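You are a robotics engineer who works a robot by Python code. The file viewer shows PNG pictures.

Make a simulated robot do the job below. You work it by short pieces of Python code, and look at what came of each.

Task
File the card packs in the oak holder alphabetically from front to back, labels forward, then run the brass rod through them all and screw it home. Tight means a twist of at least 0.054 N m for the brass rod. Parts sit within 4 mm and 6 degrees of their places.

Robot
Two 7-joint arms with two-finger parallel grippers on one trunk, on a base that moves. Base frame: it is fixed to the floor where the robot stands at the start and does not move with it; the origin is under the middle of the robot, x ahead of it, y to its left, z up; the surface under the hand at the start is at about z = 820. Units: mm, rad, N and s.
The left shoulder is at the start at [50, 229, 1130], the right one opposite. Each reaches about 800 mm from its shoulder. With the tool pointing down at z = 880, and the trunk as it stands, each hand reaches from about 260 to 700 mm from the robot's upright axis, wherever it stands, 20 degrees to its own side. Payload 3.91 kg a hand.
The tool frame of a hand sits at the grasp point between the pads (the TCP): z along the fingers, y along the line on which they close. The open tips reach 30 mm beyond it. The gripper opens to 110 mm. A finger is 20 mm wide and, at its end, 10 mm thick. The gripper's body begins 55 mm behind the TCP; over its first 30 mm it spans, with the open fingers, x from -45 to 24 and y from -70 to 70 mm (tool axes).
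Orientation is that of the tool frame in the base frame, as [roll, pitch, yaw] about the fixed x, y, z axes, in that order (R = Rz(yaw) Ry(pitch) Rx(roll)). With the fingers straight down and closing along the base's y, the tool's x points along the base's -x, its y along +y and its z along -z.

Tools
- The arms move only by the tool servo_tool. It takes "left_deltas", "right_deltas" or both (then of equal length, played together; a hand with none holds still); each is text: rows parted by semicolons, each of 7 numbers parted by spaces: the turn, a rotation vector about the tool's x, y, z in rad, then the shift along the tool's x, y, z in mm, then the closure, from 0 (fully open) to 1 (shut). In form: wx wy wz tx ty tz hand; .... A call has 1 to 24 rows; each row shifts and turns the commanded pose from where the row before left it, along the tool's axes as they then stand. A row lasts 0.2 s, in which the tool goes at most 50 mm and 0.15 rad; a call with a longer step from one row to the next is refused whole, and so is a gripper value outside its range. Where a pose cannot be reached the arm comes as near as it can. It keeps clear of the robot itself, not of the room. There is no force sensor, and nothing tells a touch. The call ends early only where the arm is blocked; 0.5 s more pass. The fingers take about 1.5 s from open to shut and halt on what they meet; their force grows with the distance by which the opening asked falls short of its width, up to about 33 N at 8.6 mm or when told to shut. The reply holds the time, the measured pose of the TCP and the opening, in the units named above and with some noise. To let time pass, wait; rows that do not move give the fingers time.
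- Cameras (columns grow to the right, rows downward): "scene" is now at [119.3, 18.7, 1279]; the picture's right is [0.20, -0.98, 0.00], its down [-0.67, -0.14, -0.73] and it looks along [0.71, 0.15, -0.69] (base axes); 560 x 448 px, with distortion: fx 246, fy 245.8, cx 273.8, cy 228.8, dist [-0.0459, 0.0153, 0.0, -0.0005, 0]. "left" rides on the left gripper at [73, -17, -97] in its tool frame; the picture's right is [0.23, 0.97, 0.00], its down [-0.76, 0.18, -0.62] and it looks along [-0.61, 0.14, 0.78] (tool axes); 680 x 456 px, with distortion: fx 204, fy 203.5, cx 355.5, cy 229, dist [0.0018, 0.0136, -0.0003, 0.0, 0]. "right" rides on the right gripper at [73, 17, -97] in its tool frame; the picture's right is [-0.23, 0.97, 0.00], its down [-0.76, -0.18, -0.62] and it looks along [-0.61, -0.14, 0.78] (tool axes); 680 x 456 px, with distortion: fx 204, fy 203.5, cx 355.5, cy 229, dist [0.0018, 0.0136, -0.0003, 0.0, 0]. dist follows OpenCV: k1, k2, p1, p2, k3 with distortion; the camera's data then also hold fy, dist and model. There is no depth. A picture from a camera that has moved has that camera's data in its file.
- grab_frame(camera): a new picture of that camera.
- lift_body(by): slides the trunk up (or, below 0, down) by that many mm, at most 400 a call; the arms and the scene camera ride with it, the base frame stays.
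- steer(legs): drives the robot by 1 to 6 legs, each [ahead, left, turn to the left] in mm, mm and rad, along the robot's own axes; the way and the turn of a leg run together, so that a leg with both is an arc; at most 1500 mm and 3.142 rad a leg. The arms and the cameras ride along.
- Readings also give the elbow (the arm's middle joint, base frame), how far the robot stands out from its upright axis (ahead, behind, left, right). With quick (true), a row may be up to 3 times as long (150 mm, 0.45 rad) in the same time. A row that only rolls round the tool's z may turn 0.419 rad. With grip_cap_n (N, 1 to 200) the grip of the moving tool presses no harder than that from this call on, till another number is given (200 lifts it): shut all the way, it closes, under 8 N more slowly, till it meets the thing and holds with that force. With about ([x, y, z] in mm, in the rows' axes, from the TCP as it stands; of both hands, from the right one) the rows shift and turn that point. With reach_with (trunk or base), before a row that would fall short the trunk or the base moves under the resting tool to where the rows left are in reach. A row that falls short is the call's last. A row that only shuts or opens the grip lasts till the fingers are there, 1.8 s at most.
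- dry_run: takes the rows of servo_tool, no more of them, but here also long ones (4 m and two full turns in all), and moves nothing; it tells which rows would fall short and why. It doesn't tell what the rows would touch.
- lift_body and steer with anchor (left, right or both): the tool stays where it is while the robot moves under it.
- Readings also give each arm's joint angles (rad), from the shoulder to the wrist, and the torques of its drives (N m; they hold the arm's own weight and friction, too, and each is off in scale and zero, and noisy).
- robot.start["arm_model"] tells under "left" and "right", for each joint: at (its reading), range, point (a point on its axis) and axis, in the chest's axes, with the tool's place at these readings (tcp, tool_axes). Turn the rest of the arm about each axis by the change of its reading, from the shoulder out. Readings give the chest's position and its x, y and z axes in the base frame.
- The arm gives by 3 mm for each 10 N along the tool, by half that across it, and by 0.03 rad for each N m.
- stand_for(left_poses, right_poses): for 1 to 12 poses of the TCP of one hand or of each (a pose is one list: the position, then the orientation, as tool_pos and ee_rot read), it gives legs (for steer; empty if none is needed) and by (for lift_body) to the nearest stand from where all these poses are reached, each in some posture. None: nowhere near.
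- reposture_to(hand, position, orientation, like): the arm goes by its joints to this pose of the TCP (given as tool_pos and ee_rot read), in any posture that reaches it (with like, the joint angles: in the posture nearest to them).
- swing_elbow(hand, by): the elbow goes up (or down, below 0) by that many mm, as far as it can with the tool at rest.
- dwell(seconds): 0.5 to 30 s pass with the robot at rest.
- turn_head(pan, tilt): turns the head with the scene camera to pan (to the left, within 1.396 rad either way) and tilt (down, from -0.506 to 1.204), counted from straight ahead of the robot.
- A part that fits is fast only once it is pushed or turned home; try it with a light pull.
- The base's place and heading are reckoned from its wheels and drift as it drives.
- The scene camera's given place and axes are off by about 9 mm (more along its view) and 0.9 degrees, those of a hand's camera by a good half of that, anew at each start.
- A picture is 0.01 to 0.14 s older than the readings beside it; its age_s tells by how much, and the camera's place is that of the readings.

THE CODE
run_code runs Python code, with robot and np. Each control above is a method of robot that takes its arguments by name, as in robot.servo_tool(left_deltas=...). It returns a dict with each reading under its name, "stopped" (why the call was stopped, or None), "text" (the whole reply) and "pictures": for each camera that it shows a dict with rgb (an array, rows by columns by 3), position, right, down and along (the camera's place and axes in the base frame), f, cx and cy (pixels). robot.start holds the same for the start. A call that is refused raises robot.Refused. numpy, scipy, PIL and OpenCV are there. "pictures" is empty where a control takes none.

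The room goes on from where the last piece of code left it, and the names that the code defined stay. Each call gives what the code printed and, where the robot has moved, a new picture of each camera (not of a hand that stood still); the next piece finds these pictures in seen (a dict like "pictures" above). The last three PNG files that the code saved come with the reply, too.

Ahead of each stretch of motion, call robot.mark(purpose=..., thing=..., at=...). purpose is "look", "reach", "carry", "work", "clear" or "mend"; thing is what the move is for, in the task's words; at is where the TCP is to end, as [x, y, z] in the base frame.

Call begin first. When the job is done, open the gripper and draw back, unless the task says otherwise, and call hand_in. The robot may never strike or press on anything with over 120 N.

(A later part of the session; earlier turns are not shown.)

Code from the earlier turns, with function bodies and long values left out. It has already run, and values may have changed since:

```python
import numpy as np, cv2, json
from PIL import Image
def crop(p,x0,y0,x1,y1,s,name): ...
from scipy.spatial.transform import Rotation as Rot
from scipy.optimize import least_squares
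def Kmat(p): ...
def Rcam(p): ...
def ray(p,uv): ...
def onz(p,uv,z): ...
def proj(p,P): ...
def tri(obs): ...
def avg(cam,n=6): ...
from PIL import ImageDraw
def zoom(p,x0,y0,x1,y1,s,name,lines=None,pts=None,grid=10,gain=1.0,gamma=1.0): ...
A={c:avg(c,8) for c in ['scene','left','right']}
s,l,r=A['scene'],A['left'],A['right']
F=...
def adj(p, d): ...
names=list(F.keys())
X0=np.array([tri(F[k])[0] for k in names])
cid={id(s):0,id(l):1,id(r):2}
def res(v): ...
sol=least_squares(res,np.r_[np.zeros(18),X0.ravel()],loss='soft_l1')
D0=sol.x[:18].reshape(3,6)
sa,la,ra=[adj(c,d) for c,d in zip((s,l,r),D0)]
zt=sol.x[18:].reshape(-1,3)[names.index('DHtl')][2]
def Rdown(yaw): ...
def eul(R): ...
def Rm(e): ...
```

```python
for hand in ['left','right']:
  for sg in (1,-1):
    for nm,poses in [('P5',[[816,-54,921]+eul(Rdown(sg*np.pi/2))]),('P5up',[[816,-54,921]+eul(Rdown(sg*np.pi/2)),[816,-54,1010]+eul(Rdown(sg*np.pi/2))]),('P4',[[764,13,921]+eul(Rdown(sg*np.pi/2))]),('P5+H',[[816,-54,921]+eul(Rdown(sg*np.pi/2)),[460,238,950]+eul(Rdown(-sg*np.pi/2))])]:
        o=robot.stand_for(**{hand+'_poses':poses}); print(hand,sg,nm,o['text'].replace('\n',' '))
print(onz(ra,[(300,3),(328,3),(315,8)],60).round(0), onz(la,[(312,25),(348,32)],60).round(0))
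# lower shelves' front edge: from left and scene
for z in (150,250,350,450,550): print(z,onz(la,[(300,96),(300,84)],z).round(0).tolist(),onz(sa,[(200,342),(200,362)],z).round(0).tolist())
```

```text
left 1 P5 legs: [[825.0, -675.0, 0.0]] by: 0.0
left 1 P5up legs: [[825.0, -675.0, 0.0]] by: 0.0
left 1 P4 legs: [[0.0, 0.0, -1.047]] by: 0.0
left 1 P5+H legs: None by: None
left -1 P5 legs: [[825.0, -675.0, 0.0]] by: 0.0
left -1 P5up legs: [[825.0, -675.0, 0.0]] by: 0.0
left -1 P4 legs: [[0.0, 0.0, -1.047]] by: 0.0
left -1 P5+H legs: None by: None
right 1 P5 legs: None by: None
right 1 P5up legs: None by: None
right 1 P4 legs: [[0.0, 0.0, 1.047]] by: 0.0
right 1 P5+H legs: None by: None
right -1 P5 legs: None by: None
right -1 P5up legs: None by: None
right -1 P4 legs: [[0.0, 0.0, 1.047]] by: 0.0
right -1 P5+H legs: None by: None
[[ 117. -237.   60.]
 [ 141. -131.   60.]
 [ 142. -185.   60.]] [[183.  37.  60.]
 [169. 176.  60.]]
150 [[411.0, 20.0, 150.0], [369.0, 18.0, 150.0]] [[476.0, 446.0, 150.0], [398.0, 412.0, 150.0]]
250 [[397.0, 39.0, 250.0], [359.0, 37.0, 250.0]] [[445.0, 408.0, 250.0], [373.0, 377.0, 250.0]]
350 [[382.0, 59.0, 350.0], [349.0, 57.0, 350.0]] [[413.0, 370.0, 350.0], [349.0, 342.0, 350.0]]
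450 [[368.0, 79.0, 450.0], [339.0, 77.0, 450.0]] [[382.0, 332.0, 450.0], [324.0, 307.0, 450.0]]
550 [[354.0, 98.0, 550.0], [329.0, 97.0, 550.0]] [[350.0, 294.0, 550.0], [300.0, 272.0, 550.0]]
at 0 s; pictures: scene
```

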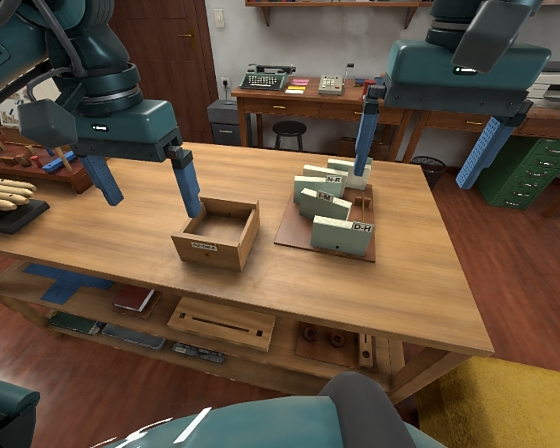

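```python
print('left top edge floor',onz(la,[(u,0) for u in (170,220,270,310,355,400,450)],0).round(0).tolist())
print('right top edge floor',onz(ra,[(u,0) for u in (250,295,330,400,450,520)],0).round(0).tolist())
for z in (100,200,300,400,450,500,600,700): print(z,onz(la,[(313,25),(348,32)],z).round(0).tolist(),onz(sa,[(39,393),(36,402)],z).round(0).tolist(),onz(ra,[(299,6),(329,2)],z).round(0).tolist())
zoom(A['left'],290,0,370,50,10,'a.png',gamma=0.5)
zoom(A['right'],270,0,360,40,10,'b.png',gamma=0.5)
zoom(A['scene'],0,350,120,448,8,'c.png',gamma=0.5)
```

```text
left top edge floor [[248.0, -498.0, 0.0], [198.0, -319.0, 0.0], [151.0, -135.0, 0.0], [114.0, 14.0, 0.0], [75.0, 183.0, 0.0], [37.0, 353.0, 0.0], [-3.0, 542.0, 0.0]]
right top edge floor [[57.0, -439.0, 0.0], [94.0, -262.0, 0.0], [125.0, -124.0, 0.0], [190.0, 151.0, 0.0], [239.0, 346.0, 0.0], [311.0, 613.0, 0.0]]
100 [[185.0, 47.0, 100.0], [173.0, 178.0, 100.0]] [[151.0, 1036.0, 100.0], [123.0, 1020.0, 100.0]] [[131.0, -238.0, 100.0], [146.0, -125.0, 100.0]]
200 [[192.0, 63.0, 200.0], [181.0, 182.0, 200.0]] [[148.0, 949.0, 200.0], [123.0, 934.0, 200.0]] [[149.0, -223.0, 200.0], [163.0, -120.0, 200.0]]
300 [[200.0, 79.0, 300.0], [190.0, 186.0, 300.0]] [[146.0, 862.0, 300.0], [123.0, 849.0, 300.0]] [[168.0, -208.0, 300.0], [181.0, -115.0, 300.0]]
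400 [[207.0, 96.0, 400.0], [198.0, 190.0, 400.0]] [[144.0, 775.0, 400.0], [123.0, 763.0, 400.0]] [[186.0, -193.0, 400.0], [198.0, -110.0, 400.0]]
450 [[211.0, 104.0, 450.0], [203.0, 192.0, 450.0]] [[143.0, 731.0, 450.0], [123.0, 720.0, 450.0]] [[196.0, -185.0, 450.0], [206.0, -107.0, 450.0]]
500 [[214.0, 112.0, 500.0], [207.0, 194.0, 500.0]] [[142.0, 688.0, 500.0], [123.0, 677.0, 500.0]] [[205.0, -178.0, 500.0], [215.0, -105.0, 500.0]]
600 [[222.0, 128.0, 600.0], [216.0, 199.0, 600.0]] [[139.0, 601.0, 600.0], [123.0, 592.0, 600.0]] [[223.0, -163.0, 600.0], [232.0, -99.0, 600.0]]
700 [[229.0, 144.0, 700.0], [224.0, 203.0, 700.0]] [[137.0, 514.0, 700.0], [123.0, 506.0, 700.0]] [[242.0, -148.0, 700.0], [249.0, -94.0, 700.0]]
at 0 s; pictures: a.png, b.png, c.png
```

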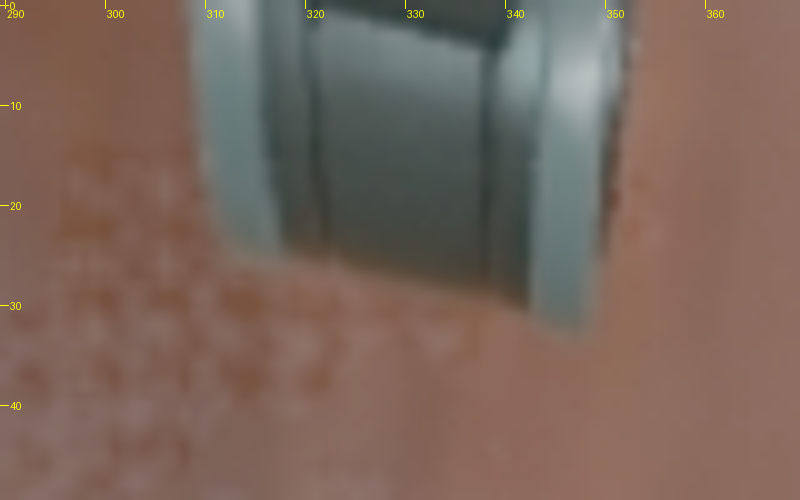

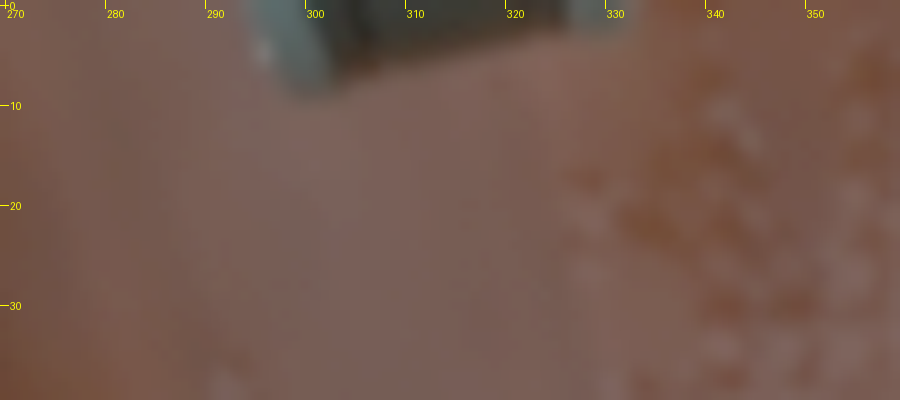

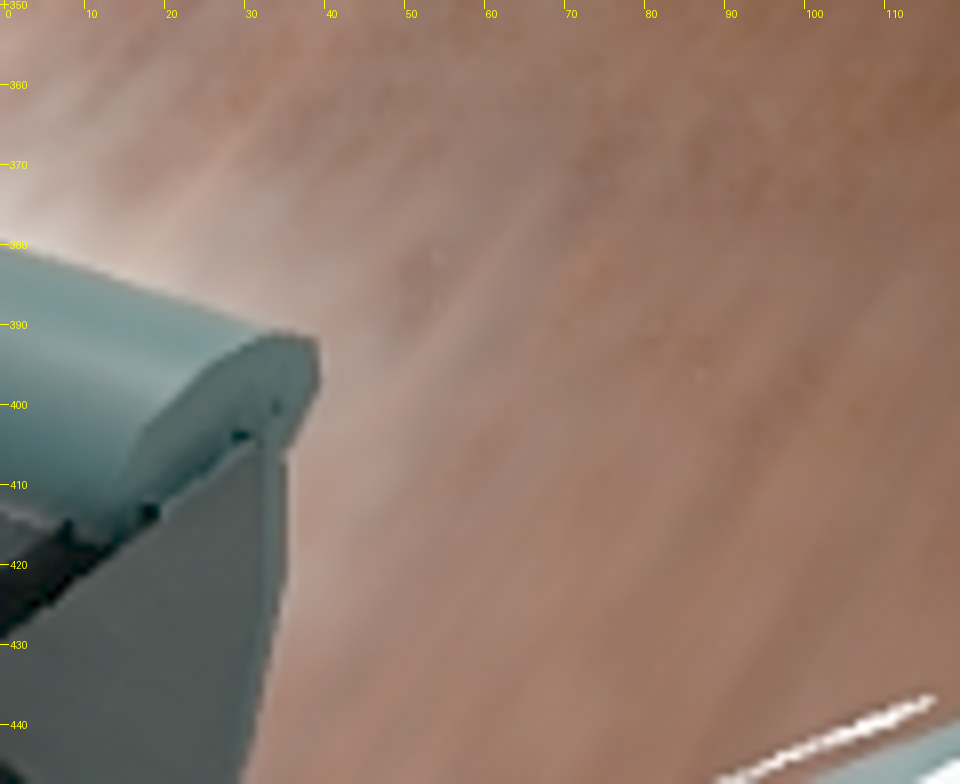

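```python
AM=robot.start['arm_model']
def fk(hand,q):
    m=AM[hand]; R=np.eye(3); t=np.zeros(3); pts=[];axs=[]
    for i in range(7):
        a=np.array(m['axis'][i]);a=a/np.linalg.norm(a);p=np.array(m['point'][i])
        pts.append(R@p+t);axs.append(R@a)
        Ri=Rot.from_rotvec(a*(q[i]-m['at'][i])).as_matrix()
        t=t+R@(p-Ri@p);R=R@Ri
    return R@np.array(m['tcp'])+t,R@np.array(m['tool_axes']).T,np.array(pts),np.array(axs)
def ik(hand,P,R,q0,stand,w=0.3,qref=None):
    bx,by,th,cz=stand; Rb=Rot.from_euler('z',th).as_matrix()
    Pc=Rb.T@(np.array(P)-[bx,by,cz]);Rc=Rb.T@R
    rg=np.array(AM[hand]['range']); qref=np.array(q0 if qref is None else qref)
    def f(q):
        p,r_,_,_=fk(hand,q); return np.r_[p-Pc,300*Rot.from_matrix(r_@Rc.T).as_rotvec(),w*(q-qref)*[1,1,1,1,1,1,.1]]
    so=least_squares(f,np.clip(q0,rg[:,0]+1e-3,rg[:,1]-1e-3),bounds=(rg[:,0],rg[:,1]))
    e=f(so.x); el=Rb@fk(hand,so.x)[2][3]+[bx,by,cz]
    return so.x,np.linalg.norm(e[:3]),np.linalg.norm(e[3:6])/300,el
def Rfwd(roll=0,down=0):  # tool z along +x (tilted down), camera on top at roll 0
    R=np.c_[[0,0,1.],[0,-1.,0],[1.,0,0]]
    return Rot.from_euler('y',down).as_matrix()@R@Rot.from_euler('z',roll).as_matrix()
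qr=np.array(robot.start['right_joint angles']); ql=np.array(robot.start['left_joint angles'])
d2r=np.pi/180
for stand in [(35,0,60*d2r,1130),(35,-40,60*d2r,1130),(45,-20,52*d2r,1130)]:
    print(stand)
    for nm,P,yaw,q7 in [('P5',(816,-54,921),-96,1.8),('P5up',(816,-54,1030),-96,1.8),('P4',(764,13,921),-98,1.8),('DH',(543,-38,921),86,-.5),('NR',(708,30,921),95,-1),('H1',(460,238,950),90,0),('H5',(556,238,1030),90,0),('rod',(580,-95,875),180,-2),('rodins0',(280,238,890),180,-1),('rodins1',(410,238,890),180,-1)]:
        q0=qr.copy();q0[6]=q7
        q,e,er,el=ik('right',P,Rdown(yaw*d2r),q0,stand); print('  ',nm,q.round(2),round(e,1),round(er,3),el.round(0))
    for P in [(330,238,864),(390,238,864)]:
        q,e,er,el=ik('left',P,Rfwd(),np.array([.5,.5,-.5,1.5,0,.3,0]),stand); print('   L',P,q.round(2),round(e,1),round(er,3),el.round(0))
```

```text
(35, 0, 1.0471975511965976, 1130)
   P5 [ 1.42  1.49 -1.47  0.97 -1.55  1.52  2.2 ] 0.0 0.0 [ 547. -187. 1125.]
   P5up [ 1.67  1.44 -1.32  0.91 -1.78  1.85  2.17] 0.0 0.0 [ 552. -173. 1141.]
   P4 [ 1.43  1.51 -1.48  1.28 -1.56  1.52  2.53] 0.0 0.0 [ 544. -192. 1126.]
   DH [ 1.57  2.05 -1.65  2.29 -1.62  1.52 -0.2 ] 0.0 0.0 [ 443. -321. 1128.]
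   NR [ 1.45  1.59 -1.51  1.56 -1.57  1.51 -0.64] 0.0 0.0 [ 534. -215. 1130.]
   H1 [ 1.41  1.01 -1.35  1.98 -1.61  1.69  0.43] 0.0 0.0 [ 567.  -41. 1106.]
   H5 [ 1.56  1.04 -1.28  1.67 -1.54  1.86  0.11] 0.0 0.0 [ 568.  -50. 1134.]
   rod [ 1.53  2.15 -1.78  2.14 -1.68  1.35 -2.09] 0.0 0.0 [ 417. -338. 1132.]
   rodins0 [ 1.31  0.62 -1.49  2.19 -1.78  1.64 -0.53] 0.0 0.0 [ 528.   68. 1065.]
   rodins1 [ 1.31  0.93 -1.43  2.06 -1.74  1.58 -0.98] 0.0 0.0 [ 561.  -22. 1081.]
   L (330, 238, 864) [ 0.19  0.26 -1.05  1.88 -0.   -0.17 -2.85] 0.0 0.0 [-159.  247.  833.]
   L (390, 238, 864) [ 0.29  0.09 -1.07  1.68  0.   -0.17 -2.85] 0.0 0.0 [-99. 247. 835.]
(35, -40, 1.0471975511965976, 1130)
   P5 [ 1.41  1.41 -1.44  0.95 -1.58  1.54  2.26] 0.0 0.0 [ 555. -203. 1122.]
   P5up [ 1.67  1.36 -1.33  0.89 -1.77  1.84  2.23] 0.0 0.0 [ 559. -189. 1143.]
   P4 [ 1.41  1.41 -1.44  1.23 -1.59  1.54  2.58] 0.0 0.0 [ 555. -203. 1121.]
   DH [ 1.53  1.9  -1.61  2.27 -1.61  1.5  -0.08] 0.0 0.0 [ 478. -331. 1132.]
   NR [ 1.42  1.48 -1.47  1.51 -1.58  1.52 -0.58] 0.0 0.0 [ 548. -224. 1125.]
   H1 [ 1.42  0.88 -1.35  1.83 -1.63  1.7   0.41] 0.0 0.0 [ 560.  -43. 1103.]
   H5 [ 1.58  0.91 -1.3   1.53 -1.58  1.85  0.09] 0.0 0.0 [ 563.  -51. 1137.]
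   rod [ 1.49  2.02 -1.75  2.14 -1.68  1.34 -1.97] 0.0 0.0 [ 449. -356. 1136.]
   rodins0 [ 1.33  0.54 -1.49  2.04 -1.77  1.63 -0.61] 0.0 0.0 [ 515.   51. 1067.]
   rodins1 [ 1.33  0.82 -1.43  1.91 -1.74  1.59 -1.01] 0.0 0.0 [ 553.  -27. 1078.]
   L (330, 238, 864) [ 0.3   0.32 -1.07  1.83  0.02 -0.13 -2.74] 0.0 0.0 [-160.  245.  847.]
   L (390, 238, 864) [ 0.4   0.15 -1.09  1.63  0.02 -0.12 -2.74] 0.0 0.0 [-100.  244.  849.]
(45, -20, 0.9075712110370514, 1130)
   P5 [ 1.42  1.24 -1.4   0.92 -1.63  1.56  2.26] 0.0 0.0 [ 555. -204. 1115.]
   P5up [ 1.67  1.19 -1.36  0.86 -1.74  1.83  2.23] 0.0 0.0 [ 558. -191. 1148.]
   P4 [ 1.4   1.24 -1.4   1.2  -1.63  1.57  2.58] 0.0 0.0 [ 555. -204. 1113.]
   DH [ 1.48  1.72 -1.56  2.25 -1.61  1.5  -0.06] 0.0 0.0 [ 485. -332. 1133.]
   NR [ 1.4   1.31 -1.41  1.48 -1.61  1.56 -0.58] 0.0 0.0 [ 549. -225. 1116.]
   H1 [ 1.44  0.72 -1.37  1.79 -1.64  1.71  0.39] 0.0 0.0 [ 556.  -44. 1101.]
   H5 [ 1.59  0.74 -1.31  1.48 -1.58  1.84  0.08] 0.0 0.0 [ 559.  -52. 1139.]
   rod [ 1.44  1.85 -1.7   2.13 -1.68  1.34 -1.94] 0.0 0.0 [ 456. -360. 1136.]
   rodins0 [ 1.35  0.38 -1.51  2.   -1.77  1.63 -0.63] 0.0 0.0 [ 510.   45. 1066.]
   rodins1 [ 1.34  0.65 -1.45  1.87 -1.75  1.61 -1.03] 0.0 0.0 [ 547.  -29. 1073.]
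   L (330, 238, 864) [ 0.08  0.37 -0.89  1.97 -0.04 -0.16 -2.82] 0.0 0.0 [-159.  248.  837.]
   L (390, 238, 864) [ 0.2   0.21 -0.93  1.79 -0.03 -0.18 -2.82] 0.0 0.0 [-99. 249. 832.]
at 0 s; pictures: none, as the robot has not moved
```

```python
robot.mark(purpose='reach',thing='card packs',at=[330,320,1135])
o=robot.steer(legs=[[26,-38,1.0]])
print(o['text'])
```

```text
time_s: 3.0
left_tool_pos: [36.1, 394.8, 1088.3]
left_ee_rot: [3.141, 0.0, -2.175]
left_width: 109.9
left_joint angles: [1.639, 1.026, -1.103, 2.143, -1.234, 1.984, -1.943]
left_joint torques: [8.23, -1.19, 6.16, -2.25, 0.04, 0.05, 0.09]
left_elbow: [-231.5, 439.0, 1151.7]
right_tool_pos: [336.7, 267.7, 1135.9]
right_ee_rot: [-3.141, -0.001, -2.177]
right_width: 110.1
right_joint angles: [1.765, 0.426, -1.178, 1.693, -1.316, 2.011, -1.782]
right_joint torques: [11.94, 1.41, 5.36, -0.75, -0.02, -0.07, -0.13]
right_elbow: [506.9, 58.9, 1191.2]
trunk travel left (down, up): [-350.0, 153.0]
robot x, y, heading: [38.5, -21.0, 0.966]
stands out: [453.0, 295.0, 553.0, 407.0]
chest position: [38.2, -21.1, 1130.1]
chest axes: [[0.57, 0.8217, 0.0], [-0.8217, 0.57, 0.0002], [0.0002, -0.0001, 1.0]]
head pan, tilt: [0.206, 0.756]
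at 3 s; pictures: scene, right, left
```

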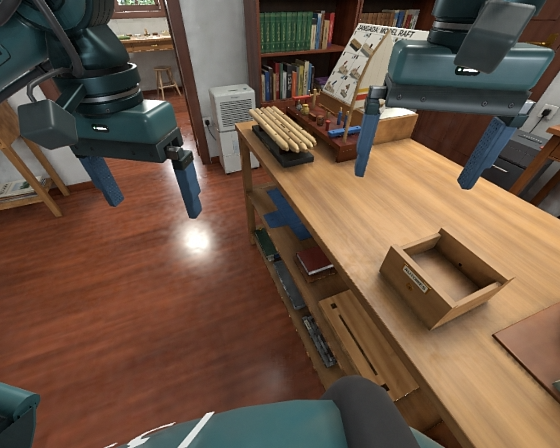

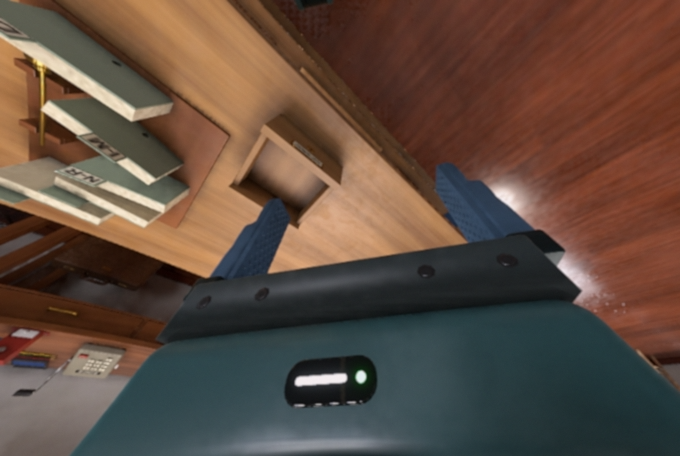

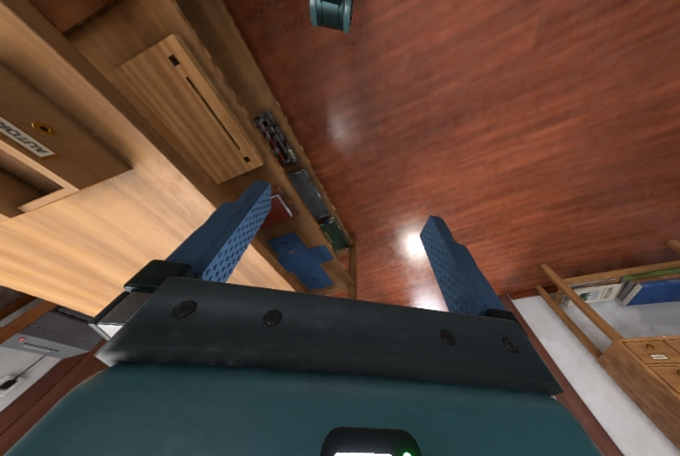

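```python
B={c:avg(c,6) for c in ['scene','left','right']}
robot.mark(purpose='look',thing='card packs and oak holder',at=[337,268,1136])
o=robot.turn_head(pan=-0.80,tilt=0.74)
print(o['text'])
C={'scene':avg('scene',8)}
print({k:v for k,v in C['scene'].items() if k!='rgb'})
zoom(C['scene'],130,110,430,330,4,'a.png',grid=20)
zoom(B['right'],0,0,360,240,3.5,'b.png',grid=20)
```

```text
time_s: 4.7
left_tool_pos: [35.9, 394.9, 1088.3]
left_ee_rot: [3.141, -0.001, -2.174]
left_width: 109.9
left_joint angles: [1.639, 1.026, -1.103, 2.143, -1.234, 1.984, -1.943]
left_joint torques: [7.96, -0.35, 6.54, -2.12, -0.01, 0.09, 0.06]
left_elbow: [-231.5, 439.0, 1151.7]
right_tool_pos: [336.5, 267.9, 1135.8]
right_ee_rot: [-3.141, -0.001, -2.177]
right_width: 110.1
right_joint angles: [1.765, 0.426, -1.178, 1.693, -1.316, 2.011, -1.782]
right_joint torques: [12.25, 0.54, 5.11, -0.79, 0.03, -0.05, -0.14]
right_elbow: [506.9, 58.9, 1191.2]
trunk travel left (down, up): [-350.0, 153.0]
robot x, y, heading: [38.5, -21.0, 0.966]
stands out: [453.0, 295.0, 553.0, 407.0]
chest position: [38.1, -21.0, 1130.1]
chest axes: [[0.5696, 0.8219, 0.0], [-0.8219, 0.5696, 0.0], [0.0, 0.0, 1.0]]
head pan, tilt: [-0.801, 0.74]
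{'position': array([ 146.4,   18.2, 1280.5]), 'right': array([ 0.1636, -0.9865,  0.    ]), 'down': array([-0.6655, -0.1103, -0.7382]), 'along': array([ 0.7282,  0.1207, -0.6746]), 'f': 246.0, 'cx': 273.8, 'cy': 228.8, 'fy': 245.8, 'dist': array([-0.0459,  0.0153,  0.    , -0.0005,  0.    ]), 'model': 'radial', 'age_s': 0.12}
at 5 s; pictures: scene, a.png, b.png
```

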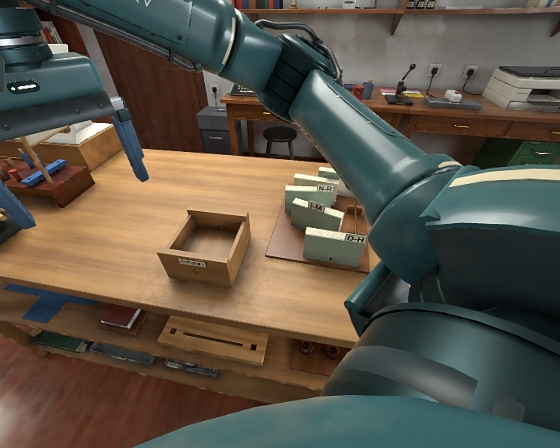

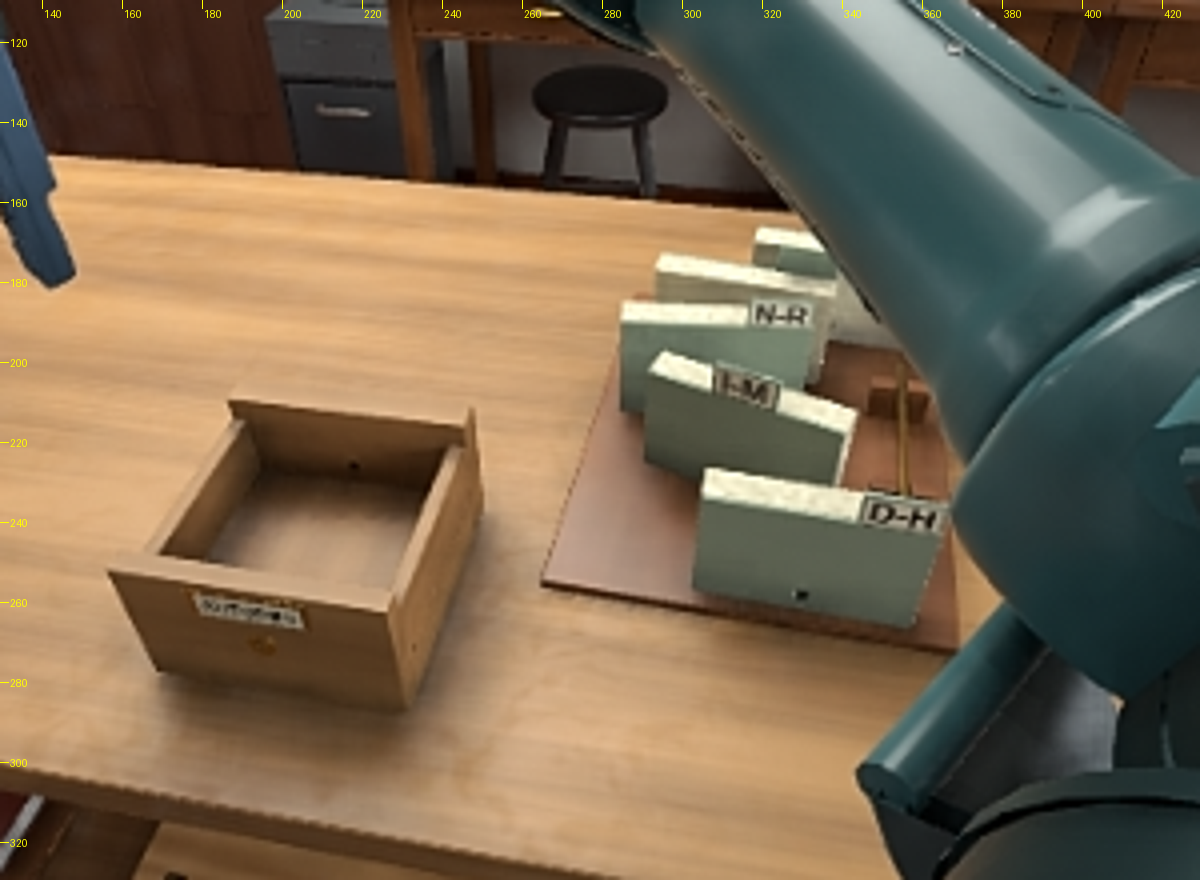

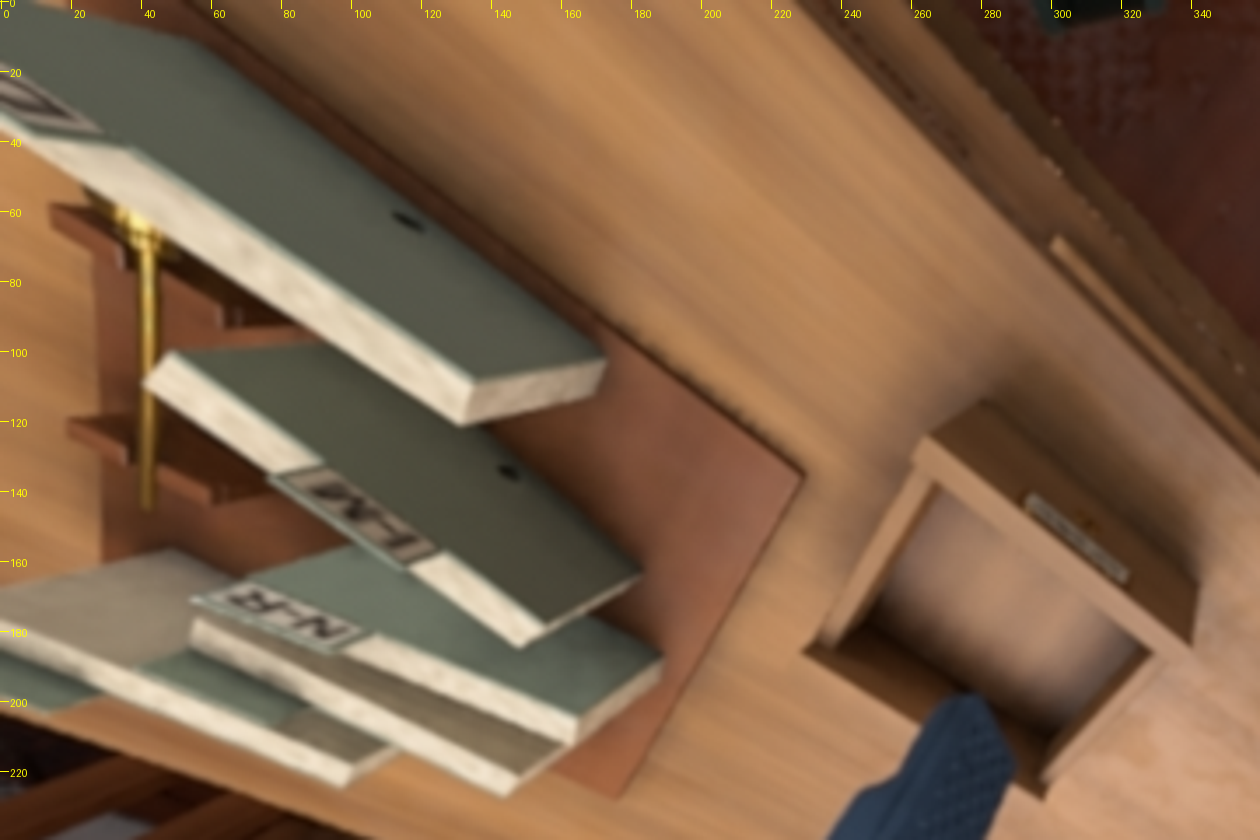

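```python
last=o
CMD={h:(np.array(o[h+'_tool_pos'],float),Rm(o[h+'_ee_rot'])) for h in ('left','right')}
GRIP={'left':0.,'right':0.}
def meas(h,o=None):
    o=o or last
    return np.array(o[h+'_tool_pos'],float),Rm(o[h+'_ee_rot'])
def rows_of(start,poses):
    P,R=start; out=[]
    for P2,R2,g in poses:
        w=Rot.from_matrix(R.T@R2).as_rotvec(); t=R.T@(np.array(P2)-P)
        out.append('%.5f %.5f %.5f %.3f %.3f %.3f %.4f'%(*w,*t,g)); P,R=np.array(P2,float),R2
    return out
def seg(a,b,g0,g1,step=45,rstep=0.145,n=None):
    (P,R),(P2,R2)=a,b; P=np.array(P,float);P2=np.array(P2,float)
    w=Rot.from_matrix(R.T@R2).as_rotvec()
    n=n or int(max(1,np.ceil(np.linalg.norm(P2-P)/step),np.ceil(np.linalg.norm(w)/rstep)))
    return [(P+(P2-P)*k/n,R@Rot.from_rotvec(w*k/n).as_matrix(),g0+(g1-g0)*k/n) for k in range(1,n+1)]
def play(right=None,left=None,show=True,**kw):
    global last
    H={h:p for h,p in (('right',right),('left',left)) if p}
    n=max(len(p) for p in H.values())
    H={h:p+[p[-1]]*(n-len(p)) for h,p in H.items()}
    for i in range(0,n,24):
        args={h+'_deltas':'; '.join(rows_of(CMD[h],p[i:i+24])) for h,p in H.items()}
        last=robot.servo_tool(**args,**kw)
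        for h,p in H.items():
            e=p[i:i+24][-1]; CMD[h]=(np.array(e[0],float),e[1]); GRIP[h]=e[2]
        if last['stopped']: print('STOPPED',last['stopped'],last['text']); break
    if show:
        for h in H: rep(h)
    return last
def rep(h):
    P,R=meas(h); print(h,'t',last['time_s'],'pos',P,'err',(P-CMD[h][0]).round(1),'rot err deg',np.degrees(Rot.from_matrix(R@CMD[h][1].T).as_rotvec()).round(2),'w',last[h+'_width'],'q',last[h+'_joint angles'],'tq',last[h+'_joint torques'],'elb',last[h+'_elbow'],'chest',last['chest position'])
def dry(h,poses,start=None):
    o=robot.dry_run(**{h+'_deltas':'; '.join(rows_of(start or CMD[h],poses))}); print(o['text'])
def gw(w): return float(np.clip(1-w/110,0,1))
W1=(np.array([470,235,1050.]),Rdown(135*d2r));W2=(np.array([660,95,1030.]),Rdown(20*d2r));W3=(np.array([812,-54,990.]),Rdown(-96*d2r))
p=seg(CMD['right'],W1,0,0,n=4)+seg(W1,W2,0,0,n=4)+seg(W2,W3,0,0,n=4)+seg(W3,(W3[0]-[0,0,70],W3[1]),0,0,n=2)
dry('right',p)
```

```text
every row is in reach
at 5 s; pictures: scene
```

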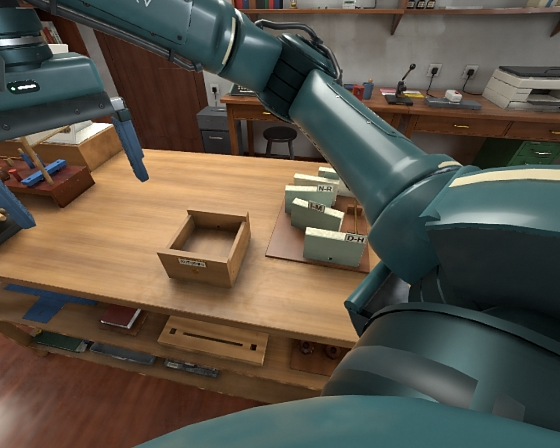

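```python
V={}
def snap(name,cam='right',n=5):
    ps=[robot.grab_frame(camera=cam) for i in range(n)]
    pp=[p['pictures'][cam] for p in ps]
    q=dict(pp[-1]); q['rgb']=np.mean([p['rgb'].astype(float) for p in pp],0).round().astype(np.uint8)
    for k in ['position','right','down','along']: q[k]=np.mean([p[k] for p in pp],0)
    q['cam']=cam
    for h in ('left','right'):
        if h+'_tool_pos' in ps[0]:
            q[h+'_P']=np.mean([p[h+'_tool_pos'] for p in ps],0); q[h+'_R']=Rot.from_euler('xyz',[p[h+'_ee_rot'] for p in ps]).mean().as_matrix(); q[h+'_w']=np.mean([p[h+'_width'] for p in ps])
        else:
            q[h+'_P'],q[h+'_R']=meas(h); q[h+'_w']=last[h+'_width']
    V[name]=q; return q
robot.mark(purpose='reach',thing='farthest card pack',at=[812,-54,990])
play(right=seg(CMD['right'],W1,0,0))
snap('w1')
play(right=seg(CMD['right'],W2,0,0))
snap('w2')
play(right=seg(CMD['right'],W3,0,gw(46)))
snap('w3')
for k,n in zip(('w1','w2','w3'),'abc'): zoom(V[k],0,0,680,330,2,n+'.png',grid=50,gamma=0.8)
print(robot.grab_frame(camera='right').keys())
```

```text
right t 7.8 pos [ 470.2  236.1 1049.7] err [ 0.2  1.1 -0.3] rot err deg [-0.02 -0.06 -0.18] w 110.1 q [1.904, 0.805, -1.667, 1.742, -1.319, 1.674, -0.449] tq [11.75, -0.77, 5.53, -0.73, -0.01, -0.12, -0.13] elb [552.9, -52.1, 1204.0] chest [38.1, -21.0, 1129.9]
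right t 11.1 pos [ 660.7   95.6 1030.4] err [0.7 0.6 0.4] rot err deg [-0.12 -0.1  -0.  ] w 110.1 q [1.967, 1.237, -1.798, 1.548, -1.447, 1.724, 0.922] tq [9.02, -3.88, 5.67, -0.58, -0.09, -0.03, -0.22] elb [553.5, -180.7, 1171.7] chest [37.8, -22.1, 1129.7]
right t 14.5 pos [813.1 -53.8 987.9] err [ 1.1  0.2 -2.1] rot err deg [-0.1  0.1  0.2] w 46.1 q [1.888, 1.307, -1.857, 0.93, -1.518, 1.641, 2.251] tq [8.43, -3.32, 4.62, -0.18, -0.08, 0.03, -0.19] elb [552.1, -198.4, 1156.4] chest [37.6, -20.8, 1132.1]
dict_keys(['stopped', 'text', 'taken', 'pictures'])
at 15 s; pictures: scene, right, a.png, b.png, c.png
```

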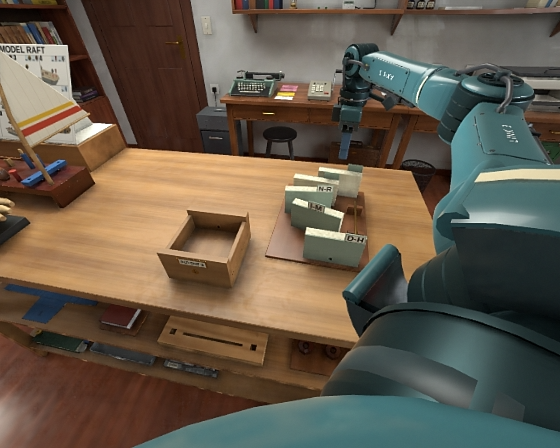

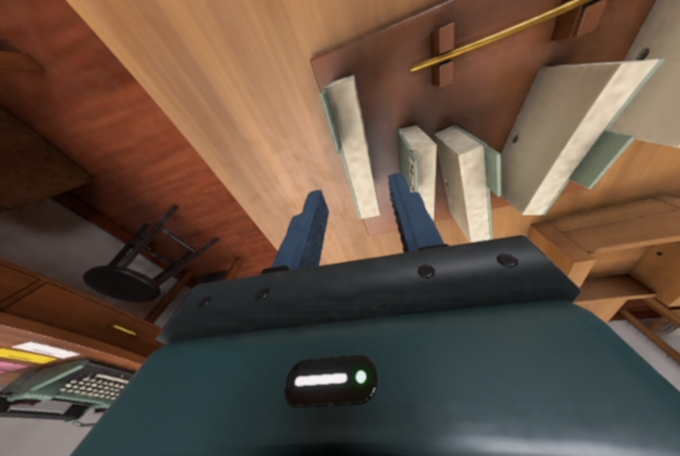

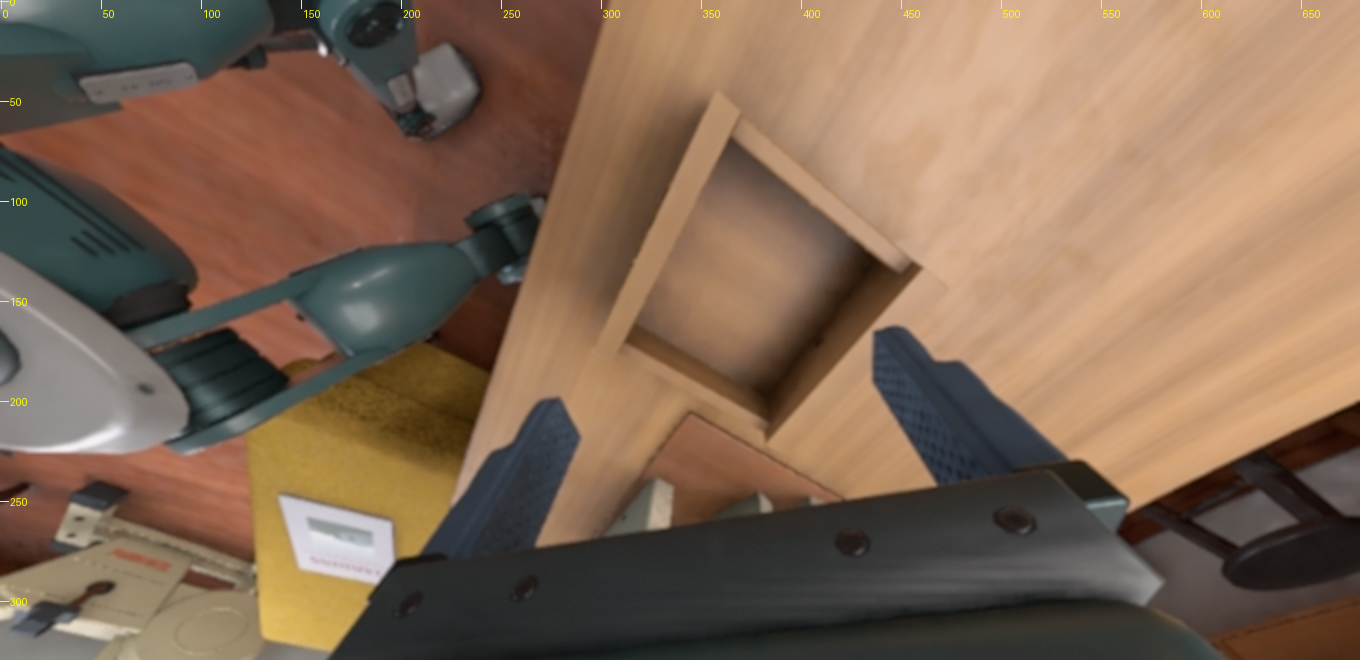

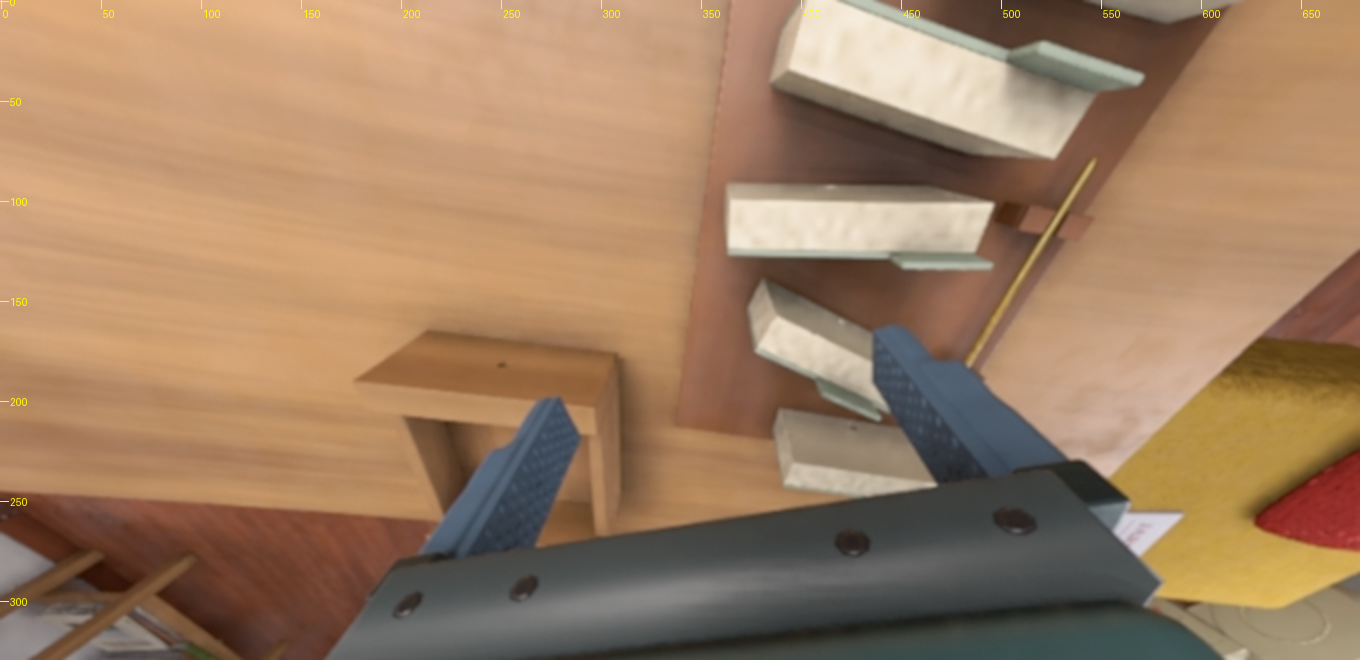

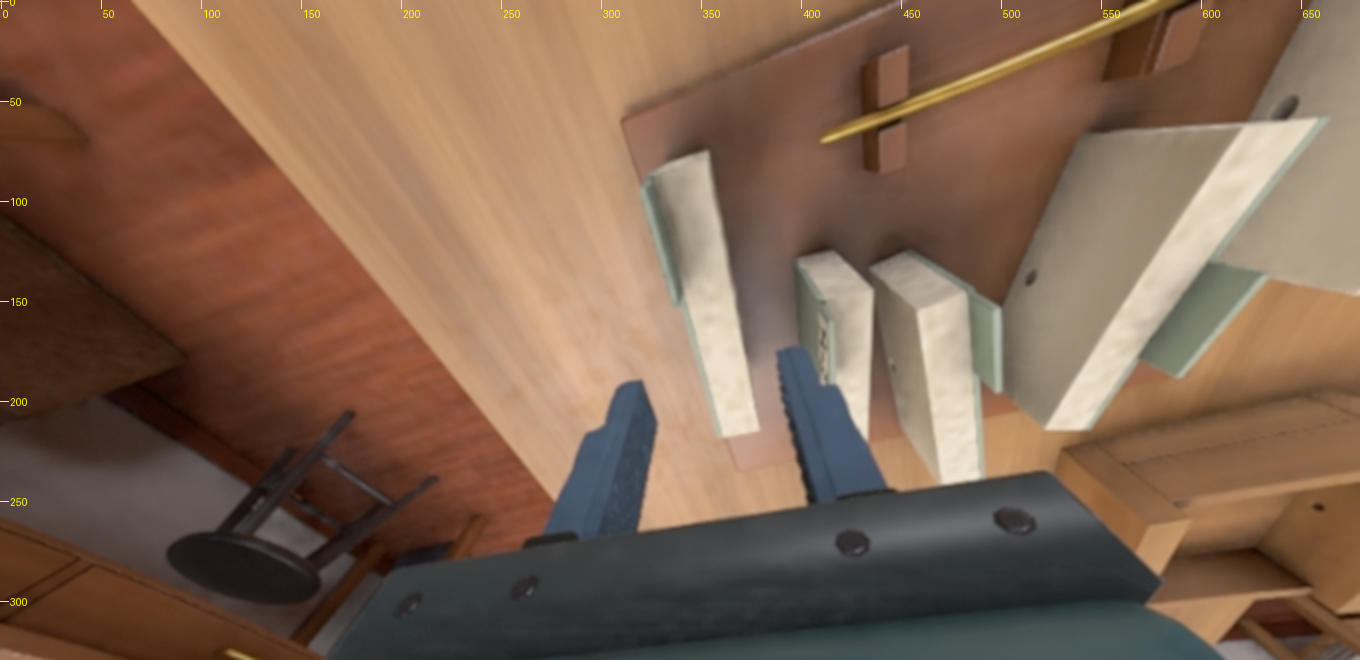

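```python
snap('s3','scene',6)
for k,d in (('A',A),('B',B),('C',C)):
    for c,p in d.items(): p['cam']=c; V[k+c]=p
PK=['DH','IM','NR','P4','P5']
TAB={'DH':-1,'IM':0,'NR':-1,'P4':0,'P5':1}   # tab place along the pack's own y (label faces its -x)
M=dict(hx=508,hy=238.5,ha=0,L=159,W=148,tf=19,tb=20,ts=9,ze=905,zs=890,zf=852,zt=820,zb=826.5,pw=125,ph=76,tabh=20,tabw=42,tabt=2,
 DHx=542.5,DHy=-38,DHa=-4,DHt=22,IMx=632,IMy=4,IMa=-18.5,IMt=22,NRx=709,NRy=30,NRa=6,NRt=22,P4x=764,P4y=13,P4a=172,P4t=22,P5x=816,P5y=-54,P5a=174,P5t=20)
for c in ('right','left','scene'):
    for i in range(6): M[c+str(i)]=0.
for i in range(6): M['scene%d'%i]=D0[0,i]
M.update(ox=0,oy=0,oa=0)
def Rz(a): c,s_=np.cos(a),np.sin(a); return np.array([[c,-s_,0],[s_,c,0],[0,0,1.]])
def packboxes(m,k,R,t):
    th=m[k+'t'];w=m['pw'];h=m['ph'];yc=TAB[k]*(w-m['tabw'])/2
    return [(k,R,t,np.array([-th/2,-w/2,0]),np.array([th/2,w/2,h])),(k+'tab',R,t,np.array([-th/2,yc-m['tabw']/2,h]),np.array([-th/2+m['tabt'],yc+m['tabw']/2,h+m['tabh']]))]
def holderboxes(m):
    R=Rz(m['ha']*d2r);t=np.array([m['hx'],m['hy'],0]);L=m['L']/2;W=m['W']/2;a=np.array
    return [('Hf',R,t,a([-L,-W,m['zt']]),a([-L+m['tf'],W,m['ze']])),('Hb',R,t,a([L-m['tb'],-W,m['zt']]),a([L,W,m['ze']])),
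     ('Hr',R,t,a([-L+m['tf'],-W,m['zt']]),a([L-m['tb'],-W+m['ts'],m['zs']])),('Hl',R,t,a([-L+m['tf'],W-m['ts'],m['zt']]),a([L-m['tb'],W,m['zs']])),
     ('Hfl',R,t,a([-L+m['tf'],-W+m['ts'],m['zt']]),a([L-m['tb'],W-m['ts'],m['zf']]))]
def boxes(m,vn):
    bx=holderboxes(m); st=V[vn].get('state',{})
    for k in PK:
        s_=st.get(k,'board')
        if s_=='board': R=Rz(m[k+'a']*d2r);t=np.array([m[k+'x'],m[k+'y'],m['zb']])
        elif s_=='in': R=Rz(m[k+'ia']*d2r);t=np.array([m[k+'ix'],m[k+'iy'],m['zf']])
        elif s_=='hand':
            R0,t0=inhand(m,k); R=V[vn]['right_R']@R0; t=V[vn]['right_P']+V[vn]['right_R']@t0
        else: continue
        bx+=packboxes(m,k,R,t)
    return bx
def camof(m,vn):
    p=V[vn]; q=adj(p,[m[p['cam']+str(i)] for i in range(6)])
    if vn[0]=='A':
        Q=Rz(m['oa']*d2r); q['position']=Q@q['position']+[m['ox'],m['oy'],0]
        for k in ('right','down','along'): q[k]=Q@q[k]
    return q
EDG=[]
for ax in range(3):
    o1,o2=[i for i in range(3) if i!=ax]
    for i in (0,1):
        for j in (0,1):
            a=np.zeros(3);a[o1]=i;a[o2]=j;b=a.copy();b[ax]=1;EDG.append((a,b))
def bpt(b,f): return (b[3]+(b[4]-b[3])*f)@b[1].T+b[2]
def hidden(bx,C_,X):
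    hid=np.zeros(len(X),bool); D=X-C_; Ln=np.linalg.norm(D,axis=1)
    for b in bx:
        o_=b[1].T@(C_-b[2]); d=D@b[1]; d[np.abs(d)<1e-9]=1e-9
        t1=(b[3]+.15-o_)/d;t2=(b[4]-.15-o_)/d
        tn=np.minimum(t1,t2).max(1);tf_=np.maximum(t1,t2).min(1)
        hid|=(tn<tf_)&(tn>0)&(tn<1)
    return hid
def overlay(vn,m,x0,y0,x1,y1,sc,name,gamma=.8,extra=None):
    zoom(V[vn],x0,y0,x1,y1,sc,name,grid=20 if sc<6 else 10,gamma=gamma); im=Image.open(name);d=ImageDraw.Draw(im)
    c=camof(m,vn);bx=boxes(m,vn)
    for b in bx:
        for a,e in EDG:
            X=bpt(b,np.linspace(a,e,25)); ok=~hidden(bx,c['position'],X)&((X-c['position'])@c['along']>15)
            for u,v in proj(c,X)[ok]:
                U,Vv=(u-x0+.5)*sc,(v-y0+.5)*sc; d.ellipse([U-1,Vv-1,U+1,Vv+1],fill=(255,0,0))
    for X in (extra if extra is not None else []):
        u,v=proj(c,X)[0];U,Vv=(u-x0+.5)*sc,(v-y0+.5)*sc; d.ellipse([U-2,Vv-2,U+2,Vv+2],fill=(0,255,255))
    im.save(name)
overlay('w1',M,280,30,490,240,5,'a.png');overlay('w2',M,160,0,600,270,3,'b.png');overlay('w3',M,300,0,680,320,3.4,'c.png')
```

```text
at 15 s; pictures: a.png, b.png, c.png
```

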